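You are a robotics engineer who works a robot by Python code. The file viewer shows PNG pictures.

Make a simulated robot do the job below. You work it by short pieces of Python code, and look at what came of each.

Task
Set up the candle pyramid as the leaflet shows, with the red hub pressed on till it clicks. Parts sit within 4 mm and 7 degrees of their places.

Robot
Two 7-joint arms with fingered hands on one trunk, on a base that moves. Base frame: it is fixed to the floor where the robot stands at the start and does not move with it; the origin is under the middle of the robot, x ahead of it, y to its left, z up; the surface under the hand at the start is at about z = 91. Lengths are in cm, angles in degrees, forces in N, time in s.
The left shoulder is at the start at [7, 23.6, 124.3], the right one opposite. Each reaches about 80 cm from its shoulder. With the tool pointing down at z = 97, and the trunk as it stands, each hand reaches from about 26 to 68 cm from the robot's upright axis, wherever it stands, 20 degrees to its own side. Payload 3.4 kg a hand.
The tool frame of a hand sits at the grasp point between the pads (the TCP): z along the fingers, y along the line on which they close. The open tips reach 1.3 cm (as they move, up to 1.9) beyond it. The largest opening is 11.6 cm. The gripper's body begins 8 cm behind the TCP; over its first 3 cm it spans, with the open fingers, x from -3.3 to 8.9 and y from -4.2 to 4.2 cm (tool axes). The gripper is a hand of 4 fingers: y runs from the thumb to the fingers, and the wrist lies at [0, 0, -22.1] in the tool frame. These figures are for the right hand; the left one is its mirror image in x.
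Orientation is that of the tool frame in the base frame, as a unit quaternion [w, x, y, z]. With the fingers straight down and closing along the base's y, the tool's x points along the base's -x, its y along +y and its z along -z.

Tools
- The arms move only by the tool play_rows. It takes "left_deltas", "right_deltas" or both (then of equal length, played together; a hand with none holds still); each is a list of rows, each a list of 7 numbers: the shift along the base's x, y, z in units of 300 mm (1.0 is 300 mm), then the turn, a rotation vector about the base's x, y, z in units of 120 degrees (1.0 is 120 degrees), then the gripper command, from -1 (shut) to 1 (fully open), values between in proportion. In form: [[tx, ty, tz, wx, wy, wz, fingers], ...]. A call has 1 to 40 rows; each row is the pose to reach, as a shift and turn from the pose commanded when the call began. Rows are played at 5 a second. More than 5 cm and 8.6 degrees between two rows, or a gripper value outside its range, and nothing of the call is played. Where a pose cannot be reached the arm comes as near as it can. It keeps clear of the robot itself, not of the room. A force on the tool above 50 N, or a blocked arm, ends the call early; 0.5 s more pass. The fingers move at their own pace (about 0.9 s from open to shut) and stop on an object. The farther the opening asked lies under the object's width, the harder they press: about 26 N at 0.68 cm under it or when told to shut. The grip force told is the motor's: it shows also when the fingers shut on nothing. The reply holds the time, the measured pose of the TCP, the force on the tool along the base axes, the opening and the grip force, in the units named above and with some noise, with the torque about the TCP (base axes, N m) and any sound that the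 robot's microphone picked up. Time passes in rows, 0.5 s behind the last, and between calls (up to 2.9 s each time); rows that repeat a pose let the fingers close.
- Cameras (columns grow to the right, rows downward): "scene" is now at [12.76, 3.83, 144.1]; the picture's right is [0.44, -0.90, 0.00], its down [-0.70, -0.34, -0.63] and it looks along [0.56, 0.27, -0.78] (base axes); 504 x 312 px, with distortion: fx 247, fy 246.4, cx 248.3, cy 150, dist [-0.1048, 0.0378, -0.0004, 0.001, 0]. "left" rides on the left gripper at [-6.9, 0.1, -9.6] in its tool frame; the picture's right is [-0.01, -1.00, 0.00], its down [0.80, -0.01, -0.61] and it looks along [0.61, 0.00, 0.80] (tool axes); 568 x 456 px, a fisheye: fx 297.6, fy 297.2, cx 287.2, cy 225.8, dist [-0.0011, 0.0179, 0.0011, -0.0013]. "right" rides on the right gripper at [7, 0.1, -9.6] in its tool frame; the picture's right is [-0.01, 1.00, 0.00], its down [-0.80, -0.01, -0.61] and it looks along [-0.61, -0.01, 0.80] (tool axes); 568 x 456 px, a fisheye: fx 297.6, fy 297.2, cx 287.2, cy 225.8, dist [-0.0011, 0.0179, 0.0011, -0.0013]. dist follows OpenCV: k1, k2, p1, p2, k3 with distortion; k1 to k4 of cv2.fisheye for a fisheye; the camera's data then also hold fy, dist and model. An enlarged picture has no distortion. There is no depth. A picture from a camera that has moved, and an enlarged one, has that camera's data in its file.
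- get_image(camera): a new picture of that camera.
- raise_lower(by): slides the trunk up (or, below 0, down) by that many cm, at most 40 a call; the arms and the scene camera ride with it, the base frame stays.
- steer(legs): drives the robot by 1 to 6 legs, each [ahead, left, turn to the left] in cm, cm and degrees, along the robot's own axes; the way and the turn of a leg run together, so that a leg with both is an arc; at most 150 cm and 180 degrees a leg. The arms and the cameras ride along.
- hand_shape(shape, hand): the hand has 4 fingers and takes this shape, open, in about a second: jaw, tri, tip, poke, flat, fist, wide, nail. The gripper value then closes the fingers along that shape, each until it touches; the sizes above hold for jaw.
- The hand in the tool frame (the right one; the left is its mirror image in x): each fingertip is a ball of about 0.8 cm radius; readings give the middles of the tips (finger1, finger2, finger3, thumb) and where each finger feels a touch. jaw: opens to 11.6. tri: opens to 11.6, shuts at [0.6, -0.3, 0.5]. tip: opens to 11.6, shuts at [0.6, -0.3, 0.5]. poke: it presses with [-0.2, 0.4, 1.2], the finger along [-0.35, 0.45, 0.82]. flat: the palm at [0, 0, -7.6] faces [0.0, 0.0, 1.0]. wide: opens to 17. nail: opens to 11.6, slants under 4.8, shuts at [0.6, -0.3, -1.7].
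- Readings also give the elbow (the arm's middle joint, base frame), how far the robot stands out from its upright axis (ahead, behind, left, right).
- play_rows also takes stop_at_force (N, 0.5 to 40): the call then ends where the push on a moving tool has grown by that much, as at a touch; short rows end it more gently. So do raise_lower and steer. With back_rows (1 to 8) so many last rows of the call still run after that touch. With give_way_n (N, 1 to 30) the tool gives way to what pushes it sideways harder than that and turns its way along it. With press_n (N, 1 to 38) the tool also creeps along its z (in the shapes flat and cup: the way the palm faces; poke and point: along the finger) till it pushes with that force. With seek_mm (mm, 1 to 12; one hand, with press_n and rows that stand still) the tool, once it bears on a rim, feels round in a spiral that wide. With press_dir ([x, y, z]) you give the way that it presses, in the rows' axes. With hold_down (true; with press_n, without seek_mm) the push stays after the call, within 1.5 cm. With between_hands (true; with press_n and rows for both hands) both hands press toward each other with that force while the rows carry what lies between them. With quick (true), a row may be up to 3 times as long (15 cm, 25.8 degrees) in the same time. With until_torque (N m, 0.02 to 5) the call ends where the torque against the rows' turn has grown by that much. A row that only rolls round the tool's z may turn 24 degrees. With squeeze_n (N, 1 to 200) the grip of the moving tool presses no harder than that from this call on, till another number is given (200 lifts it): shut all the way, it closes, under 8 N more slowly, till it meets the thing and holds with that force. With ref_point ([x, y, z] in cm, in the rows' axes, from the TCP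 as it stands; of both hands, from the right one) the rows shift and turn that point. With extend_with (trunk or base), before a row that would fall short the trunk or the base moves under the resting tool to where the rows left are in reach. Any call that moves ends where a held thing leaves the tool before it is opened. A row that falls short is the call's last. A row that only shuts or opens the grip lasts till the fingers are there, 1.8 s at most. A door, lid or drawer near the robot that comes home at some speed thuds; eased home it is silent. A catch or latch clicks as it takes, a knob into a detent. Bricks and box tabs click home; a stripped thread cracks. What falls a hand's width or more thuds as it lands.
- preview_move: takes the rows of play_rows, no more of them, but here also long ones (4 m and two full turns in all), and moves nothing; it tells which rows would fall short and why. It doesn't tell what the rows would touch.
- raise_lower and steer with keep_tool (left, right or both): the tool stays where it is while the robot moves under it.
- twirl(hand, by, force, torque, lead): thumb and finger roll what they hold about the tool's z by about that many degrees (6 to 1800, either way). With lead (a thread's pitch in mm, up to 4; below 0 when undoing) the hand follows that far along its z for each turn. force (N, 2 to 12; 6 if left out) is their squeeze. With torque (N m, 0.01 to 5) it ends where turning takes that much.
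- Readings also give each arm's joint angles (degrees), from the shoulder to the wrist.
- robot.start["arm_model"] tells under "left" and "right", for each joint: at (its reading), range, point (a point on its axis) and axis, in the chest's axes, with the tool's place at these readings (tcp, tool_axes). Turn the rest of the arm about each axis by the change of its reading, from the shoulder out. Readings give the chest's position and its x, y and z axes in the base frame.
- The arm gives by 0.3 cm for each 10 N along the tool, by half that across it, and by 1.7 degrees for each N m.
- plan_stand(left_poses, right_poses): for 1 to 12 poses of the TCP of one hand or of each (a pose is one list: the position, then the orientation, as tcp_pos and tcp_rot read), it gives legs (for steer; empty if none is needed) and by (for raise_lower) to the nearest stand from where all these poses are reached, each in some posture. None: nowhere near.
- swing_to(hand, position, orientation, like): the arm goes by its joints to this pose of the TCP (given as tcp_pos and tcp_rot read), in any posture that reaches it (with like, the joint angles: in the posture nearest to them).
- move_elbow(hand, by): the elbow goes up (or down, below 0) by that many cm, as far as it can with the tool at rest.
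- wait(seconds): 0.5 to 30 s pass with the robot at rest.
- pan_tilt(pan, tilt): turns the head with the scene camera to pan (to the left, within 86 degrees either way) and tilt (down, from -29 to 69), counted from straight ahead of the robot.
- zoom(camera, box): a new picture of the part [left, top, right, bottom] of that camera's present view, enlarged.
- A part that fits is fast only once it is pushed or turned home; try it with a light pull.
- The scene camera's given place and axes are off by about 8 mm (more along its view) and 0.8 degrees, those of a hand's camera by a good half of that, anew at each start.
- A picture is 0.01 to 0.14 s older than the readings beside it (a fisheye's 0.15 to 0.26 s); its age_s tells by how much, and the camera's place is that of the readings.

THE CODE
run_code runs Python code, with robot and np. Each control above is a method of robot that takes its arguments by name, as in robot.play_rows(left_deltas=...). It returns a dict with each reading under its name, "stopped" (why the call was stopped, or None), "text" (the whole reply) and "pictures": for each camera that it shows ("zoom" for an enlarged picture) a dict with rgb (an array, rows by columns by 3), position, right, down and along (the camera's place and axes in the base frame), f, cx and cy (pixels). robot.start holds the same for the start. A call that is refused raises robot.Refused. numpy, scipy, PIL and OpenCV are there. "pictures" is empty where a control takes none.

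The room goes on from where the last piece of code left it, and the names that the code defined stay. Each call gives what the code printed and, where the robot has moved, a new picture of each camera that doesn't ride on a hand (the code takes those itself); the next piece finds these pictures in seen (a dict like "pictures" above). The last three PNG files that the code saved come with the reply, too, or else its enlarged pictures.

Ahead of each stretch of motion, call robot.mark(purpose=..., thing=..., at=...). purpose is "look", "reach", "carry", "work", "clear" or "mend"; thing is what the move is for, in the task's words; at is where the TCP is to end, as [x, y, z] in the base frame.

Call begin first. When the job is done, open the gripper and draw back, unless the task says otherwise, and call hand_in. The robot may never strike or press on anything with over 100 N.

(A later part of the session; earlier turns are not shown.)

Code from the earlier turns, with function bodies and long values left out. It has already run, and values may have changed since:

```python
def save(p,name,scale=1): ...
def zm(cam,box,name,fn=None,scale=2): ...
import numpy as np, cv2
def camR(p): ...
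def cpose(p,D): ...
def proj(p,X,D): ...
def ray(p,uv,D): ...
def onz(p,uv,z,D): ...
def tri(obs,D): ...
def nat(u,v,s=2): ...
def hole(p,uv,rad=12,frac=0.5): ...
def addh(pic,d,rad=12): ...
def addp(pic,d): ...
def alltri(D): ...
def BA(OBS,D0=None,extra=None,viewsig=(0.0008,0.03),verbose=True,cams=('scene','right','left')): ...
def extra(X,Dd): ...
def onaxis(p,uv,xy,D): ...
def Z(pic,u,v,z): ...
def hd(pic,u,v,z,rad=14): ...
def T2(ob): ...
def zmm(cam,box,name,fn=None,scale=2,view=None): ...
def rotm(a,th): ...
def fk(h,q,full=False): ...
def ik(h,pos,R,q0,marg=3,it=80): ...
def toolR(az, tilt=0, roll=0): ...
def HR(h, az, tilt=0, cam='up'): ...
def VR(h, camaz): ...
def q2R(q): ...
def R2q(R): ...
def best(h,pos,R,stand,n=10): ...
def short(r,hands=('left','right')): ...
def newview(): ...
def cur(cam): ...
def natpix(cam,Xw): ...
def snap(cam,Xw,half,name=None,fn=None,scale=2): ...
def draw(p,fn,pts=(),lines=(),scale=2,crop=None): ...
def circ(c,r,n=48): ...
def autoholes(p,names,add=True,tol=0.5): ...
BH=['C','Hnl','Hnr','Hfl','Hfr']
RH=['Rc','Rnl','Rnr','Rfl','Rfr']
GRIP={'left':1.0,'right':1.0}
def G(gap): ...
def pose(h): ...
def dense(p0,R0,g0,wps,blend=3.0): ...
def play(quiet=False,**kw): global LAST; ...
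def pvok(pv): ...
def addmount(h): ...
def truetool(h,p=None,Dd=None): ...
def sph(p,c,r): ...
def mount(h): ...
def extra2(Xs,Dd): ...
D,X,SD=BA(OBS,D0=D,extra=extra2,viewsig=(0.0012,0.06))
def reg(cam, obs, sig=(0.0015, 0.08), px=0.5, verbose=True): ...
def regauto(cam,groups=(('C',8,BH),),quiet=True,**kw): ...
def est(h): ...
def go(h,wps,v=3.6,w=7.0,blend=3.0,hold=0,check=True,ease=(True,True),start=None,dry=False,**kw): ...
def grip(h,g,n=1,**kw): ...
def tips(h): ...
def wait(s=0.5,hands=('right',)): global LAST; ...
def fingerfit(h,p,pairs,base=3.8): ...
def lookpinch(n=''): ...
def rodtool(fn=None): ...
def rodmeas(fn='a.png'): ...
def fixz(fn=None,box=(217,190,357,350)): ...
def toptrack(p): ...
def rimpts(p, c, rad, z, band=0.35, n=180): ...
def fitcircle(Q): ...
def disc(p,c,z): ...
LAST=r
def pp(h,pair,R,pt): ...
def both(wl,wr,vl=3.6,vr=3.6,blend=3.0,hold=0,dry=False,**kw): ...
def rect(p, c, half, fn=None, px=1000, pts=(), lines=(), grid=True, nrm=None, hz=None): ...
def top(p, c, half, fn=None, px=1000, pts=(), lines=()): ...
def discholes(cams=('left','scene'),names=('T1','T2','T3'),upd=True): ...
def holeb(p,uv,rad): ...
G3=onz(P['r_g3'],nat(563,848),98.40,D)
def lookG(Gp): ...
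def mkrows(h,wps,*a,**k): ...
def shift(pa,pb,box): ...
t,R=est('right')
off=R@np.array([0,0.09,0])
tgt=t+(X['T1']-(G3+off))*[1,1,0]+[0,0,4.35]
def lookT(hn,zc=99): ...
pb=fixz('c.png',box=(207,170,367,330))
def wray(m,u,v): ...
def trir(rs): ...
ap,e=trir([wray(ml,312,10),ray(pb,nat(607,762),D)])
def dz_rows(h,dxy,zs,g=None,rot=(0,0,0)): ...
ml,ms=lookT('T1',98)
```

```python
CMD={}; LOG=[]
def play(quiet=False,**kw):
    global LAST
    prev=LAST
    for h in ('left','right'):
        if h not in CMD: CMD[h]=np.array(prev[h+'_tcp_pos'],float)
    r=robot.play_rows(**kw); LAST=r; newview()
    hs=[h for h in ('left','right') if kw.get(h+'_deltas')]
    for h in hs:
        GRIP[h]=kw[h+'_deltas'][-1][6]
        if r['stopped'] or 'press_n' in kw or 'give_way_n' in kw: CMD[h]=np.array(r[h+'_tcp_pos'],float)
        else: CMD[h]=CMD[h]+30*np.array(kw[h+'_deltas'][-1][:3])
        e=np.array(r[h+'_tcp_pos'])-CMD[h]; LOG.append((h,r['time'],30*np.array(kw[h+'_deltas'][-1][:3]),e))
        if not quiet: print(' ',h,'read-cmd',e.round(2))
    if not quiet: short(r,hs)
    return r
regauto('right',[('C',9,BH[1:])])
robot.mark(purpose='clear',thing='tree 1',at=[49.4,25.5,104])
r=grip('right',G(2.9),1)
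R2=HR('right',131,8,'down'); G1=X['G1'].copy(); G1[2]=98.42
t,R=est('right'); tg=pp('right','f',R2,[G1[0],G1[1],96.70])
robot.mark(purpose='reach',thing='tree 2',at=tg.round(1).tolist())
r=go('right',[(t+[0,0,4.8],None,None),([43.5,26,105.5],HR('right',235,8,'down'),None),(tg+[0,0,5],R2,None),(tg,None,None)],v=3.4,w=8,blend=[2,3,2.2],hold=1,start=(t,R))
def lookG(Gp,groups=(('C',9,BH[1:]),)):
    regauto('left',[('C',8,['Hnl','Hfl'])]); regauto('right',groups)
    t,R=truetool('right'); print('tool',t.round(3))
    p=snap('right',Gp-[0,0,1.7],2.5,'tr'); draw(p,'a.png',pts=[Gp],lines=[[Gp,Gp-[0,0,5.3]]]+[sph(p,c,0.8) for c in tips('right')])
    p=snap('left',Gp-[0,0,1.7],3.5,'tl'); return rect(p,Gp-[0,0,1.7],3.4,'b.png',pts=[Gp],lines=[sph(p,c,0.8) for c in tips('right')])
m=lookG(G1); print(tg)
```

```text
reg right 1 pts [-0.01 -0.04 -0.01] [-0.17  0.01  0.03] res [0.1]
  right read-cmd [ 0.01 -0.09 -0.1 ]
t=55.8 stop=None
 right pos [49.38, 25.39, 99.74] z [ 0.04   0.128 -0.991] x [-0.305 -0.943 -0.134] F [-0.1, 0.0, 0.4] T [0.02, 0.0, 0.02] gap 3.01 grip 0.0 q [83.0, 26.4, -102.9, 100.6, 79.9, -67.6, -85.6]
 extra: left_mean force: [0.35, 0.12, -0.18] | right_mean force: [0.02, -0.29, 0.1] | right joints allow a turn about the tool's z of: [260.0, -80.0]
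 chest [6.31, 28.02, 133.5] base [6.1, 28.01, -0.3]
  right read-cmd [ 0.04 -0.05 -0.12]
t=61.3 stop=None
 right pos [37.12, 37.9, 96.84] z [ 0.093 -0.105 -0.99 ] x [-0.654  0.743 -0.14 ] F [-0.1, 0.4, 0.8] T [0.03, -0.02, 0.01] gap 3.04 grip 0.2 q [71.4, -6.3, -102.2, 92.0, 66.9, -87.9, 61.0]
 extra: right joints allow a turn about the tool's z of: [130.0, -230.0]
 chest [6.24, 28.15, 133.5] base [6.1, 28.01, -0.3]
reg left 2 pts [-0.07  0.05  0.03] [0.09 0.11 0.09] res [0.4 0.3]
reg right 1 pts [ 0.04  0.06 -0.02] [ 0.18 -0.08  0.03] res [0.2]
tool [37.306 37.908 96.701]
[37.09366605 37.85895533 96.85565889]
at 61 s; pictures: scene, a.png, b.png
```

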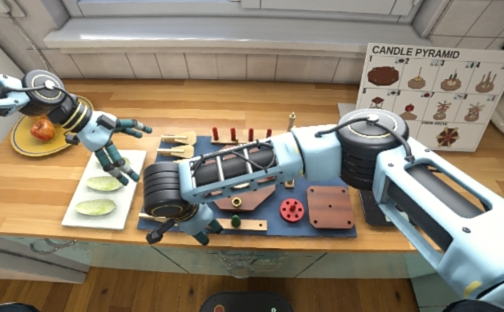

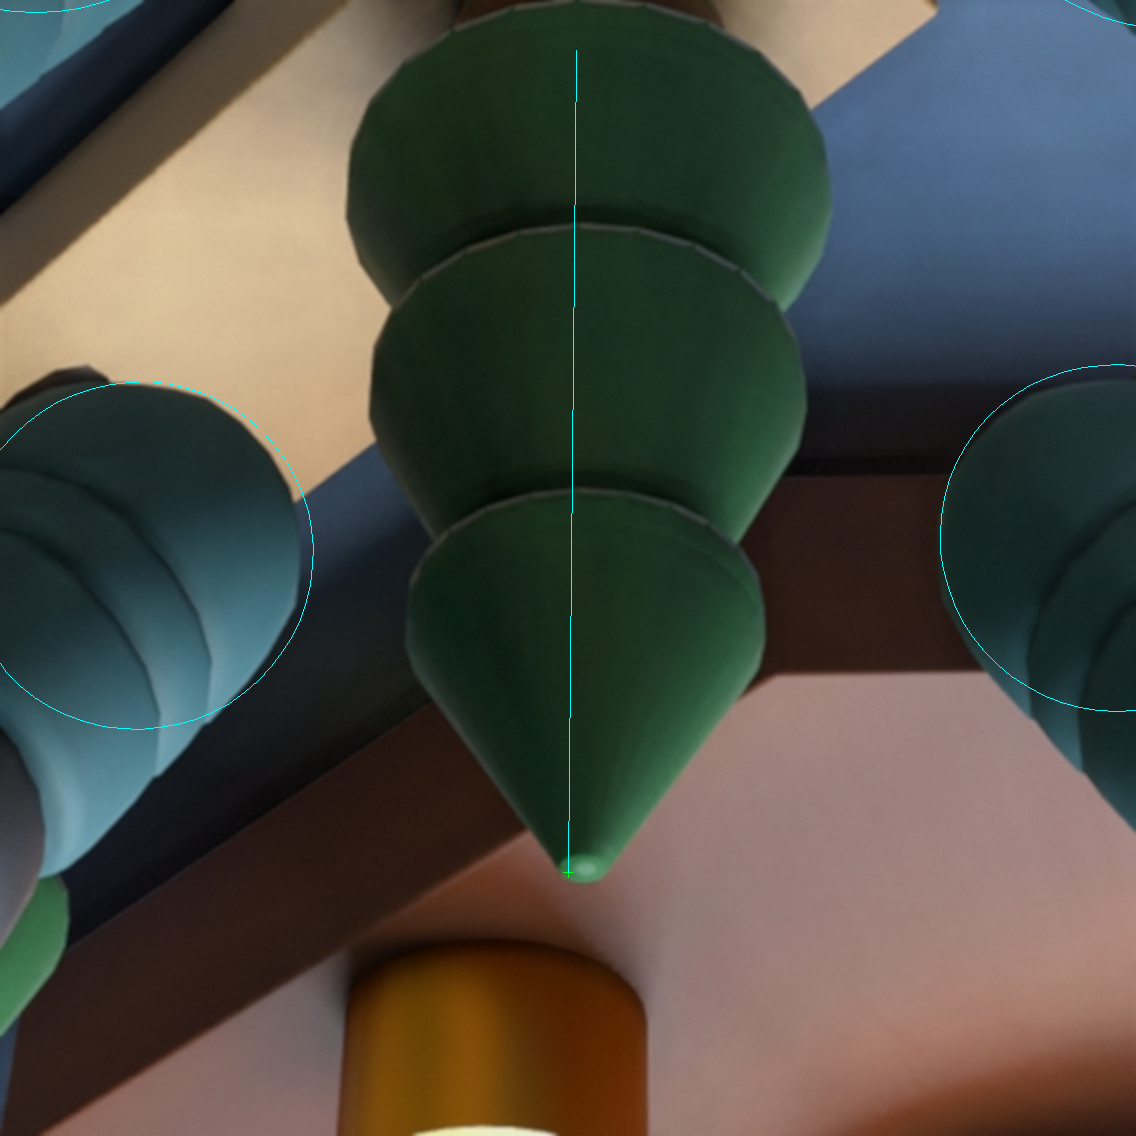

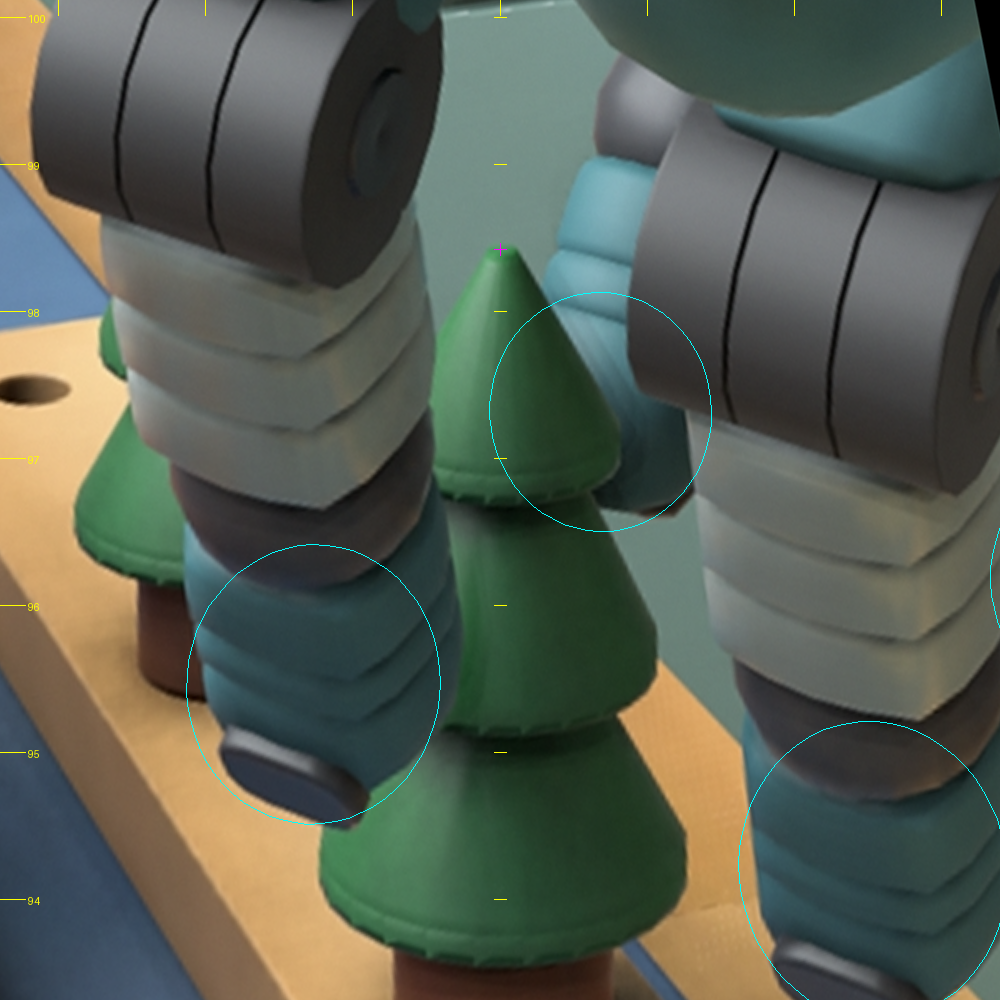

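```python
def closeon(h,dtool,sq,n=1):
    R=pose(h)[1]; d=R@np.array(dtool,float)/30
    rows=([[*d,0,0,0,GRIP[h]]] if np.linalg.norm(dtool)>0.02 else [])+[[*d,0,0,0,-1]]*n
    r=play(**{h+'_deltas':rows},squeeze_n=sq); print(r[h+'_fingertips']); return r
r=closeon('right',(0,-0.12,0),3)
m=lookG(G1)
```

```text
right read-cmd [ 0.13  0.03 -0.12]
t=63.8 stop=None
 right pos [37.12, 37.9, 96.84] z [ 0.093 -0.105 -0.99 ] x [-0.654  0.743 -0.14 ] F [-0.3, -0.8, -0.4] T [0.03, -0.03, -0.04] gap 0.15 grip 3.2 q [71.4, -6.3, -102.2, 92.0, 66.9, -88.0, 61.0]
 extra: right_touch: [-, [-1.82, 0.83, 0.51], [-1.73, -0.81, 0.5], -] | right joints allow a turn about the tool's z of: [130.0, -230.0]
 chest [6.25, 28.14, 133.5] base [6.1, 28.01, -0.3]
[[1.91, 0.71, 0.4], [-1.86, 1.34, 0.42], [-1.94, -1.3, 0.51], [1.86, -0.62, 0.41]]
reg left 2 pts [-0.07  0.05  0.03] [0.09 0.11 0.1 ] res [0.4 0.4]
reg right 1 pts [ 0.01  0.05 -0.02] [ 0.13 -0.03  0.01] res [0.2]
tool [37.295 37.853 96.754]
at 64 s; pictures: scene, a.png, b.png
```

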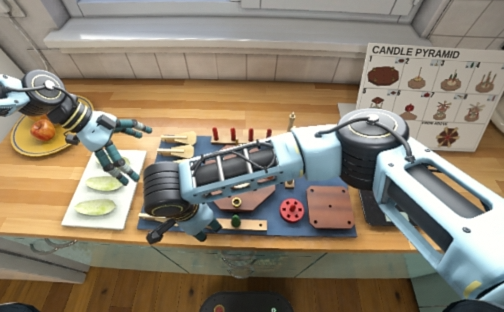

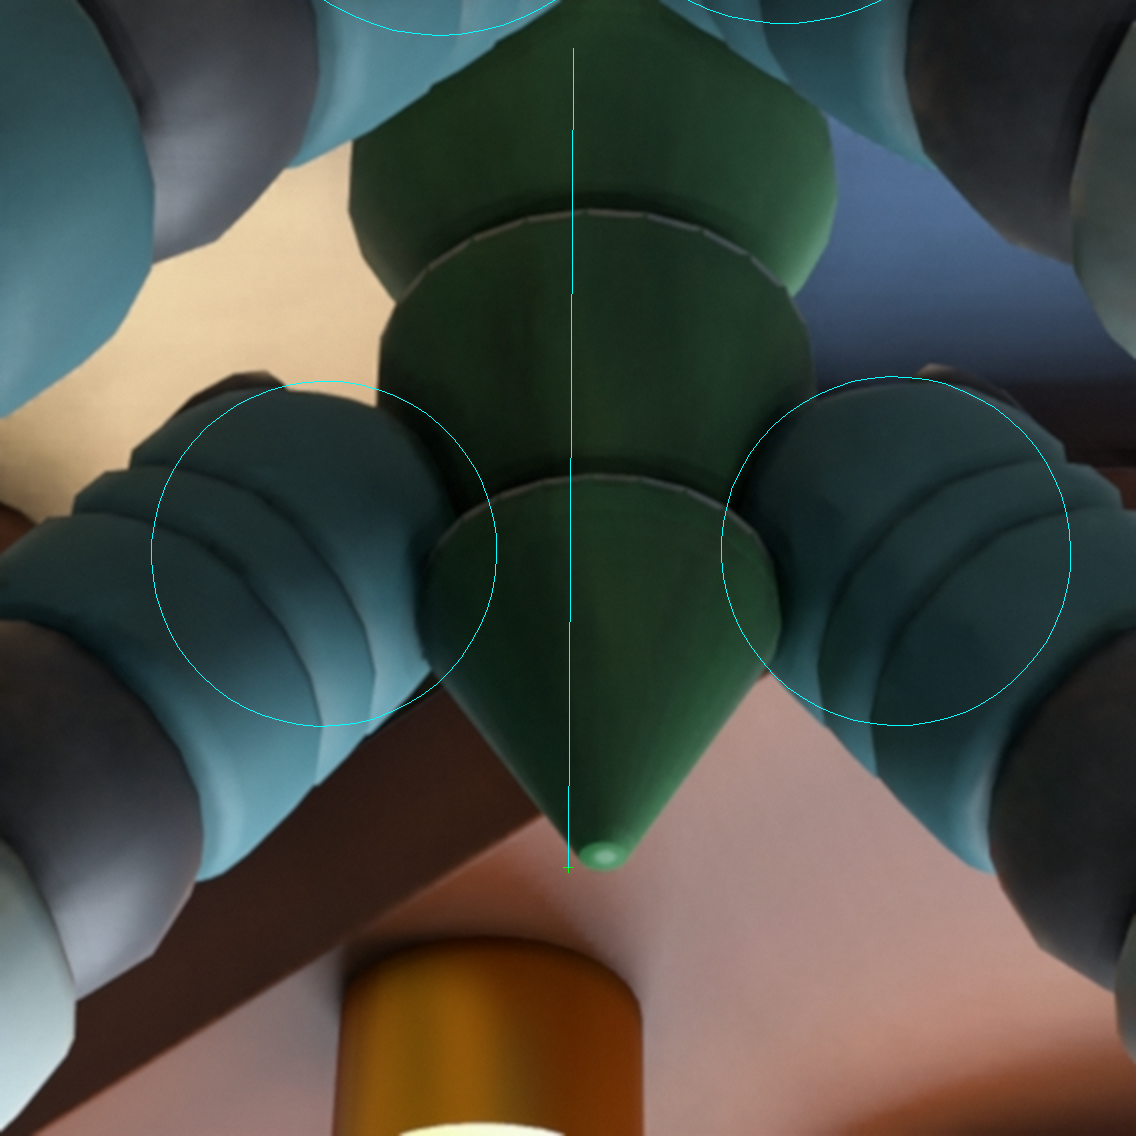

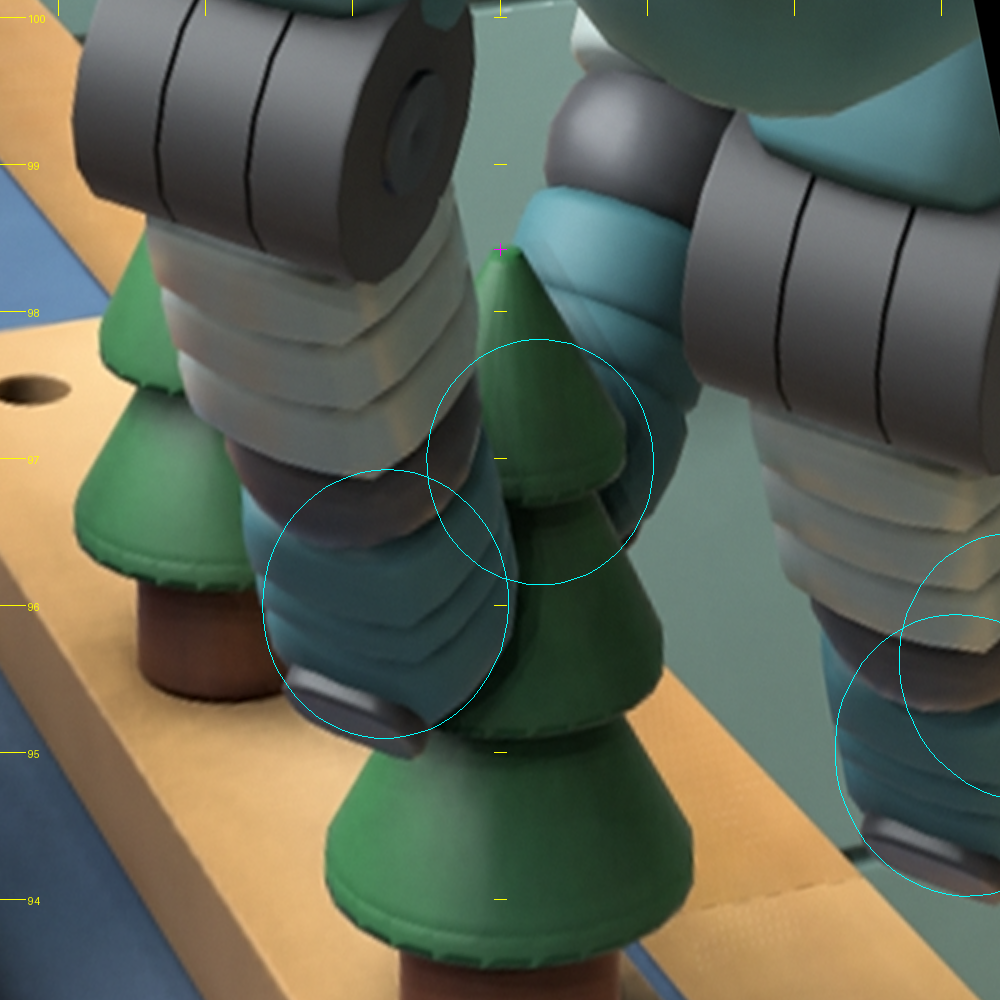

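```python
BX=(207,170,367,330)
pa=fixz(box=BX); r=wait(0.9); pb=fixz('a.png',box=BX)
print(shift(pa,pb,(270,330,340,395)),shift(pa,pb,(250,150,350,270)))
```

```text
t=64.7 stop=None
 right pos [37.12, 37.89, 96.84] z [ 0.093 -0.105 -0.99 ] x [-0.654  0.743 -0.14 ] F [-0.3, 0.1, -0.9] T [0.01, -0.02, 0.02] gap 0.12 grip 3.1 q [71.4, -6.3, -102.2, 92.0, 66.9, -88.0, 61.0]
 extra: left_mean force: [-0.03, -0.11, -0.02] | right_mean force: [-0.07, 0.15, -0.13] | right_touch: [-, [-1.83, 0.88, 0.54], [-1.72, -0.79, 0.52], -]
 chest [6.24, 28.14, 133.5] base [6.1, 28.01, -0.3]
(np.float64(0.91), np.float64(-2.21), 0.998) (np.float64(0.9), np.float64(-2.01), 0.986)
at 65 s; pictures: scene, a.png
```

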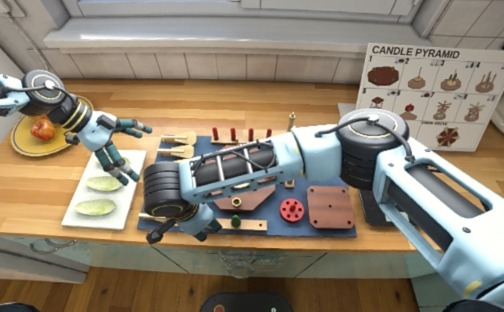

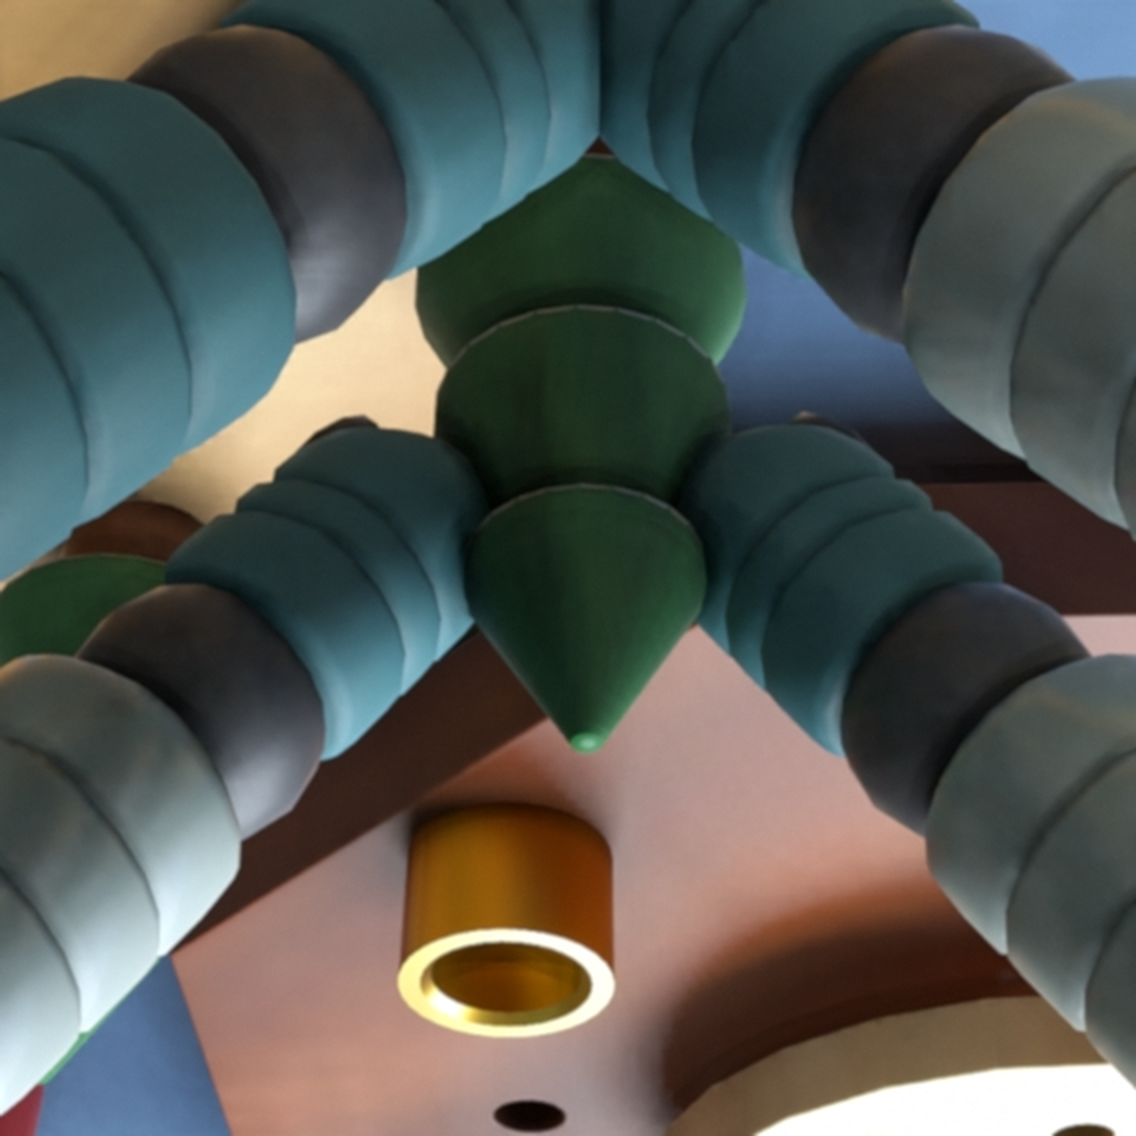

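```python
robot.mark(purpose='mend',thing='tree 2',at=[37.0,38.0,96.85])
R=pose('right')[1]; d=(R@np.array([0.2,0,0]))*[1,1,0]/30
r=play(right_deltas=[[0,0,0,0,0,0,G(2.4)],[0,0,0,0,0,0,G(2.4)],[*d,0,0,0,G(2.4)],[*d,0,0,0,G(2.4)]])
def treeintool(fn='a.png'):
    p=fixz(fn,box=BX); return p
pb=treeintool(); m=lookG(G1); save(pb,'c.png',2)
```

```text
right read-cmd [ 0.13 -0.14 -0.27]
t=66.4 stop=None
 right pos [36.99, 37.88, 96.69] z [ 0.093 -0.105 -0.99 ] x [-0.654  0.743 -0.14 ] F [-0.9, 1.1, -0.8] T [-0.04, 0.03, 0.01] gap 2.44 grip 0.0 q [71.3, -6.6, -102.3, 91.9, 66.8, -88.0, 61.3]
 extra: right joints allow a turn about the tool's z of: [130.0, -230.0]
 chest [6.24, 28.15, 133.5] base [6.1, 28.01, -0.3]
reg left 2 pts [-0.07  0.05  0.03] [0.09 0.11 0.1 ] res [0.4 0.4]
reg right 1 pts [ 0.05  0.07 -0.02] [ 0.21 -0.09  0.03] res [0.2]
tool [37.074 37.974 96.75 ]
at 66 s; pictures: scene, a.png, b.png, c.png
```

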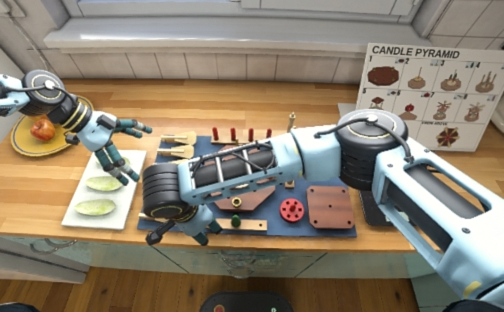

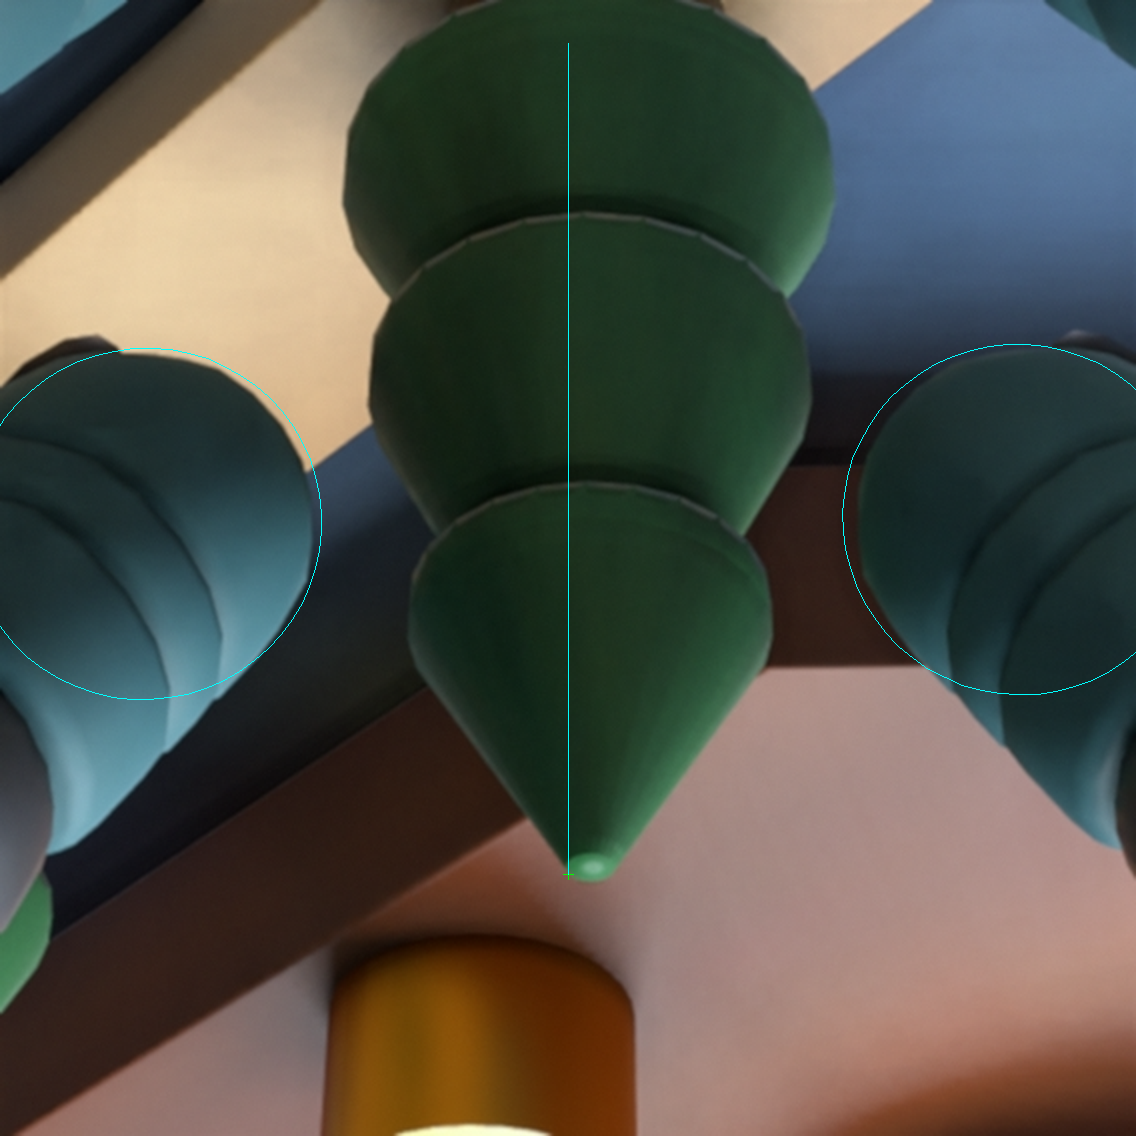

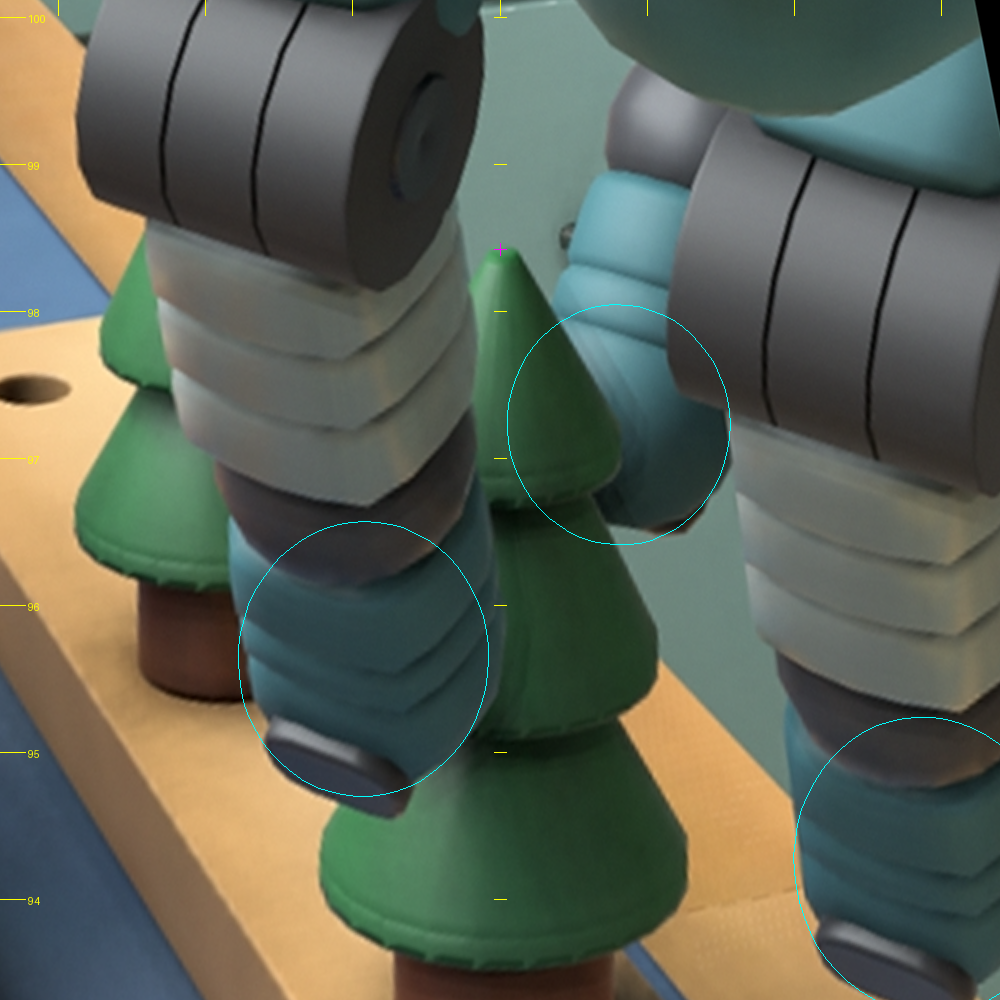

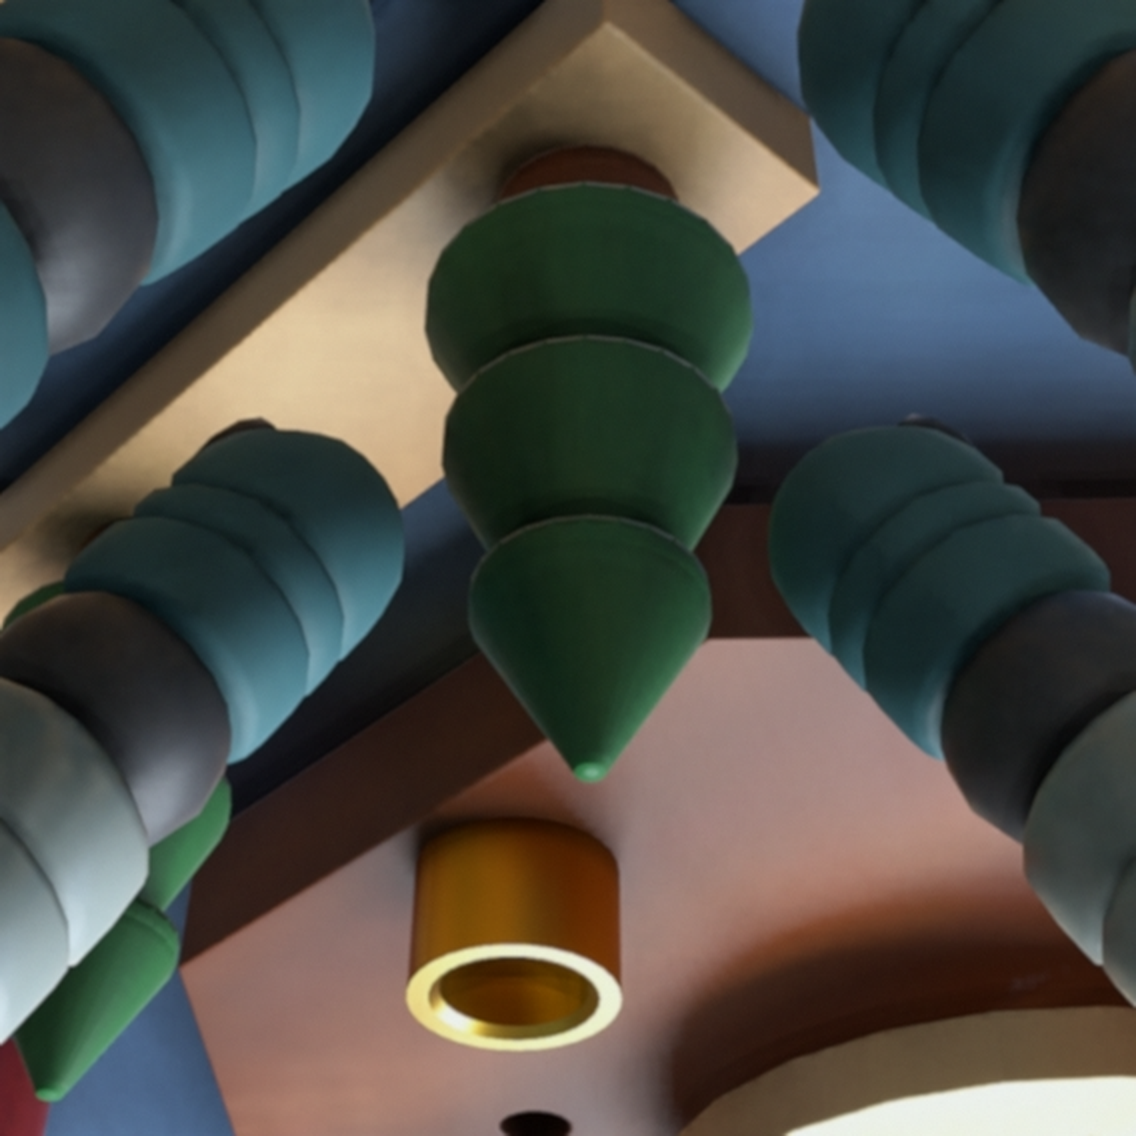

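```python
robot.mark(purpose='reach',thing='tree 2',at=[37.0,38.0,96.8])
r=closeon('right',(0,0,0),2.5); pa=fixz('a.png',box=BX)
regauto('left',[('C',8,['Hnl','Hfl'])]); regauto('scene',[('C',8,BH[1:])]); discholes(names=('T2','T3'),upd=False)
```

```text
right read-cmd [ 0.16 -0.16 -0.23]
t=68.2 stop=None
 right pos [37.02, 37.86, 96.73] z [ 0.093 -0.105 -0.99 ] x [-0.654  0.743 -0.14 ] F [-0.2, 0.2, -0.5] T [0.02, -0.01, 0.02] gap 0.08 grip 2.1 q [71.3, -6.6, -102.3, 92.0, 66.9, -88.0, 61.3]
 extra: left_mean force: [-0.15, -0.07, -0.03] | right_mean force: [0.1, -0.07, 0.47] | right_touch: [-, [-1.9, 0.72, 0.5], [-1.99, -0.84, 0.4], -] | right joints allow a turn about the tool's z of: [130.0, -230.0]
 chest [6.24, 28.14, 133.5] base [6.1, 28.01, -0.3]
[[1.93, 0.84, 0.49], [-1.89, 1.37, 0.44], [-1.91, -1.51, 0.43], [1.94, -0.54, 0.5]]
reg left 2 pts [-0.07  0.05  0.03] [0.08 0.11 0.09] res [0.4 0.4]
reg scene 1 pts [ 0.05 -0.21  0.03] [-0.13 -0.04 -0.  ] res [0.2]
   left T2 [49.324 32.096 96.11 ] dia 0.67
   left T3 [53.879 30.398 96.11 ] dia 0.67
   scene T2 [49.409 31.964 96.11 ] dia 0.92
   scene T3 [52.813 29.925 96.11 ] dia 1.08
at 68 s; pictures: scene, a.png
```

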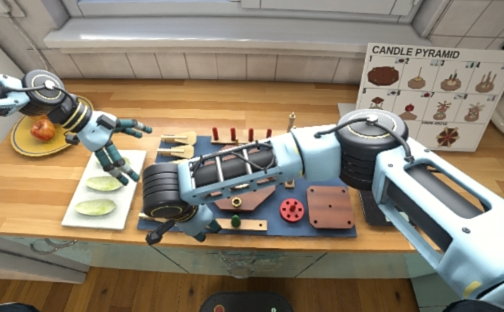

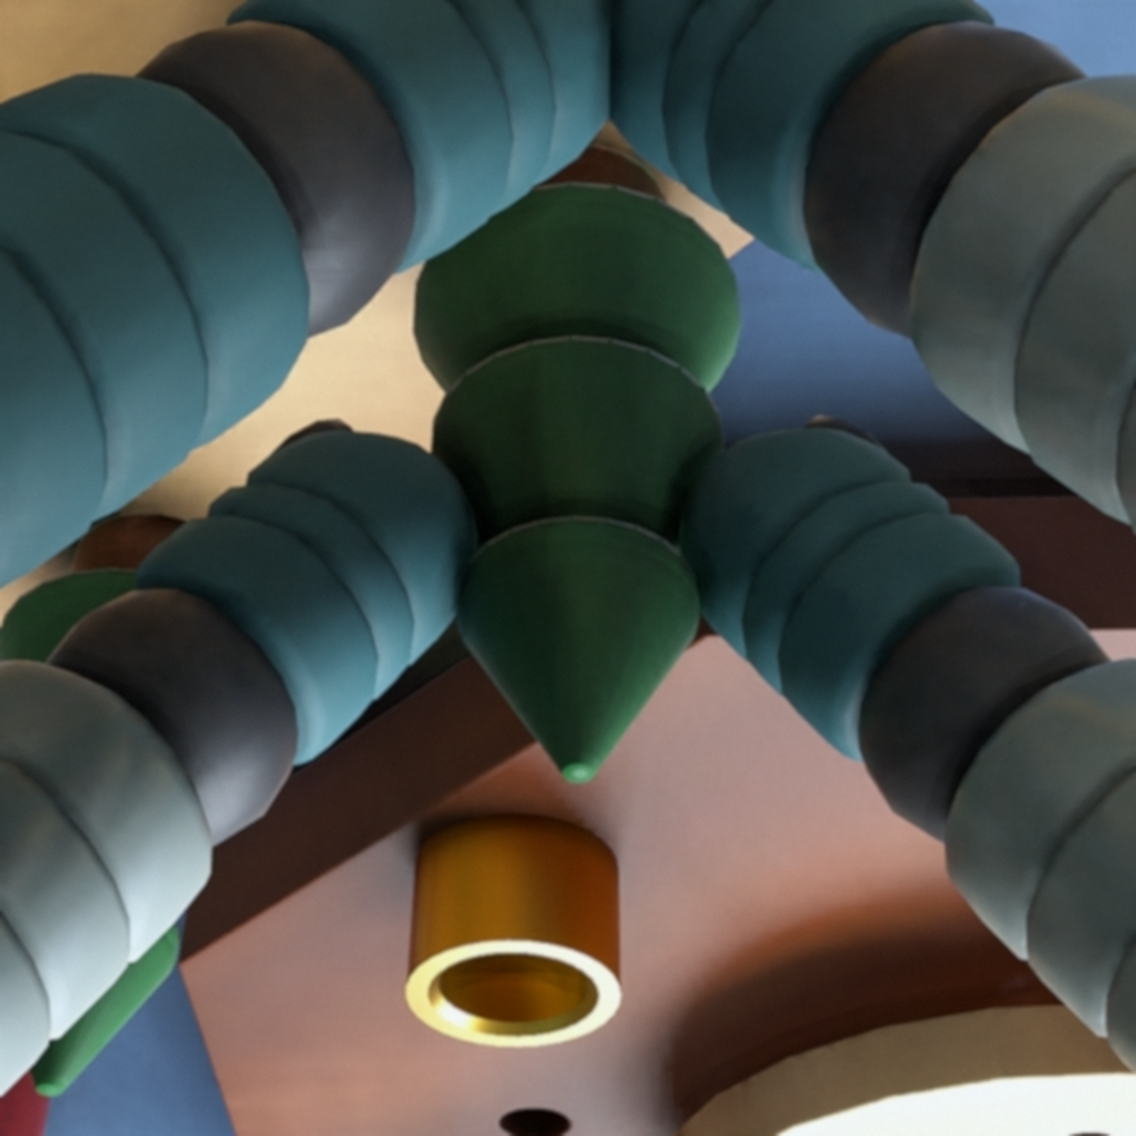

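```python
t,R=pose('right'); X['T2']=np.array([49.315,32.06,96.10])
tgt=t+[11.04+0.09,-4.30-0.02,4.2]
robot.mark(purpose='carry',thing='tree 2',at=(tgt-[0,0,1.3]).round(1).tolist())
r=go('right',[(t+[0,0,5.4],None,None),([tgt[0],tgt[1],t[2]+5.4],None,None),(tgt,None,None)],v=3.0,blend=[3.0,1.0],hold=1,start=(t,R))
ml,ms=lookT('T2'); pb=fixz('c.png',box=BX); regauto('right',[('C',9,BH[1:])])
```

```text
right read-cmd [ 0.1  -0.01 -0.04]
t=70.5 stop=None
 right pos [48.09, 33.69, 101.12] z [ 0.094 -0.106 -0.99 ] x [-0.654  0.743 -0.142] F [0.3, 0.6, -0.5] T [-0.01, 0.01, 0.02] gap 0.07 grip 2.3 q [78.5, 2.1, -96.5, 84.8, 72.9, -87.7, 43.5]
 extra: right_touch: [-, [-1.87, 0.66, 0.48], [-2.01, -0.91, 0.53], -] | right joints allow a turn about the tool's z of: [150.0, -210.0]
 chest [6.27, 28.12, 133.45] base [6.1, 28.01, -0.3]
reg left 2 pts [-0.08  0.06  0.03] [0.1  0.12 0.11] res [0.4 0.4]
reg scene 3 pts [ 0.03 -0.01  0.01] [-0.01 -0.02  0.01] res [0.1 0.1 0.1]
reg right 1 pts [-0.03  0.03  0.01] [0.13 0.08 0.03] res [0.1]
at 70 s; pictures: scene, a.png, b.png, c.png
```

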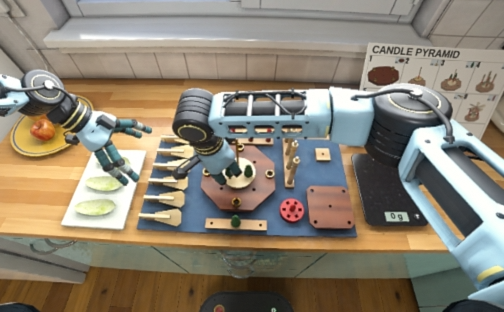

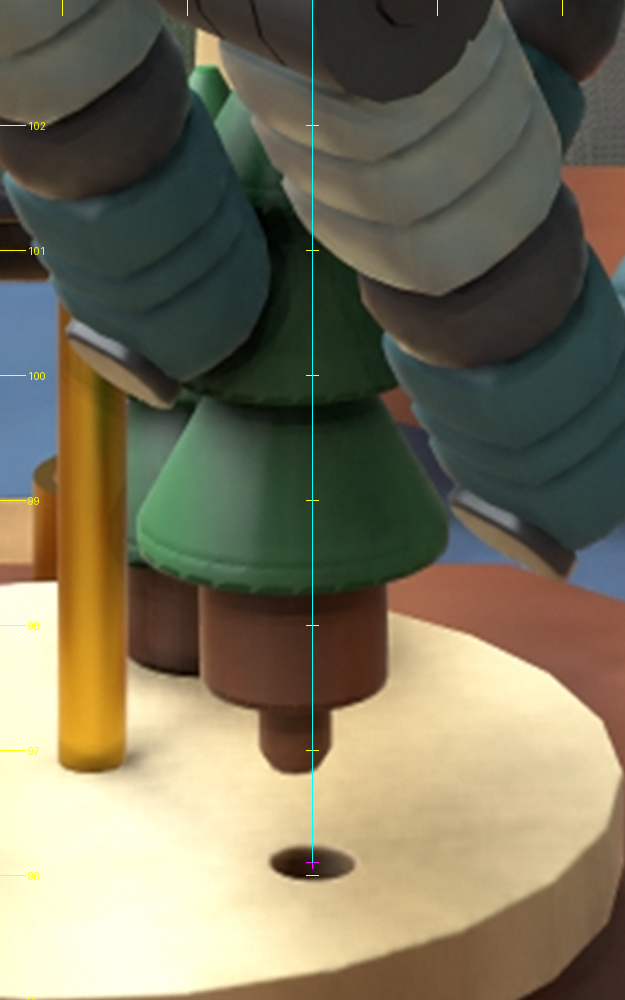

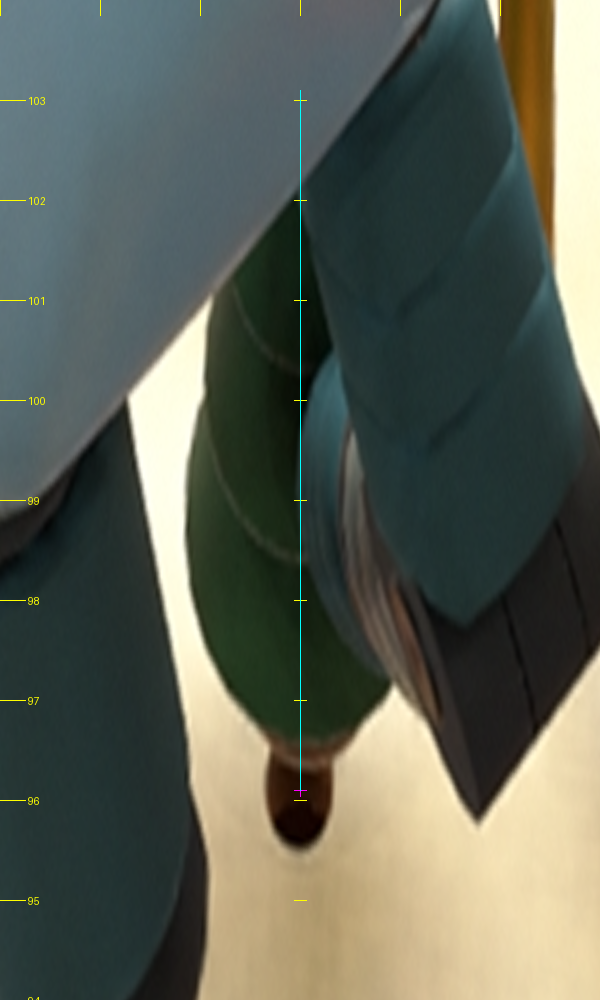

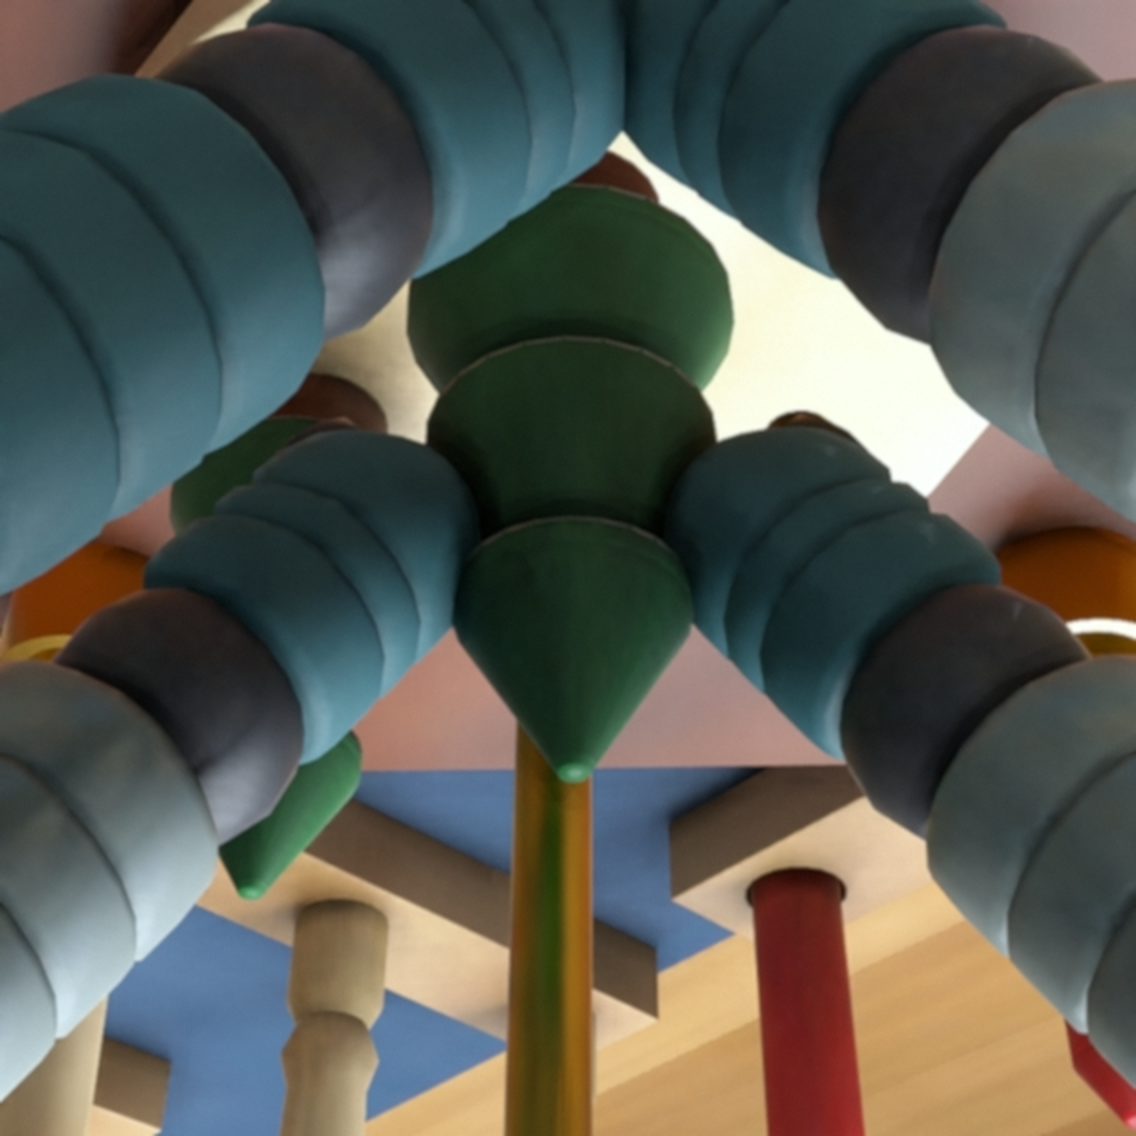

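```python
r=play(right_deltas=dz_rows('right',(-0.11,0.10),(-0.2,-0.5,-0.85,-1.2,-1.47)))
ml,ms=lookT('T2',98)
```

```text
right read-cmd [ 0.11 -0.05 -0.21]
t=71.7 stop=None
 right pos [47.99, 33.75, 99.48] z [ 0.096 -0.107 -0.99 ] x [-0.652  0.745 -0.144] F [-0.3, 0.1, 2.3] T [-0.01, -0.01, 0.0] gap 0.07 grip 3.0 q [77.0, 1.4, -97.5, 83.4, 71.7, -86.4, 43.4]
 extra: right_touch: [-, [-1.85, 0.64, 0.6], [-1.88, -0.98, 0.53], -] | right joints allow a turn about the tool's z of: [150.0, -210.0]
 chest [6.25, 28.12, 133.45] base [6.1, 28.01, -0.3]
reg left 2 pts [-0.07  0.06  0.03] [0.1  0.1  0.11] res [0.4 0.4]
reg scene 2 pts [ 0.03 -0.01  0.01] [-0.01 -0.02  0.01] res [0.1 0.1]
at 72 s; pictures: scene, a.png, b.png
```

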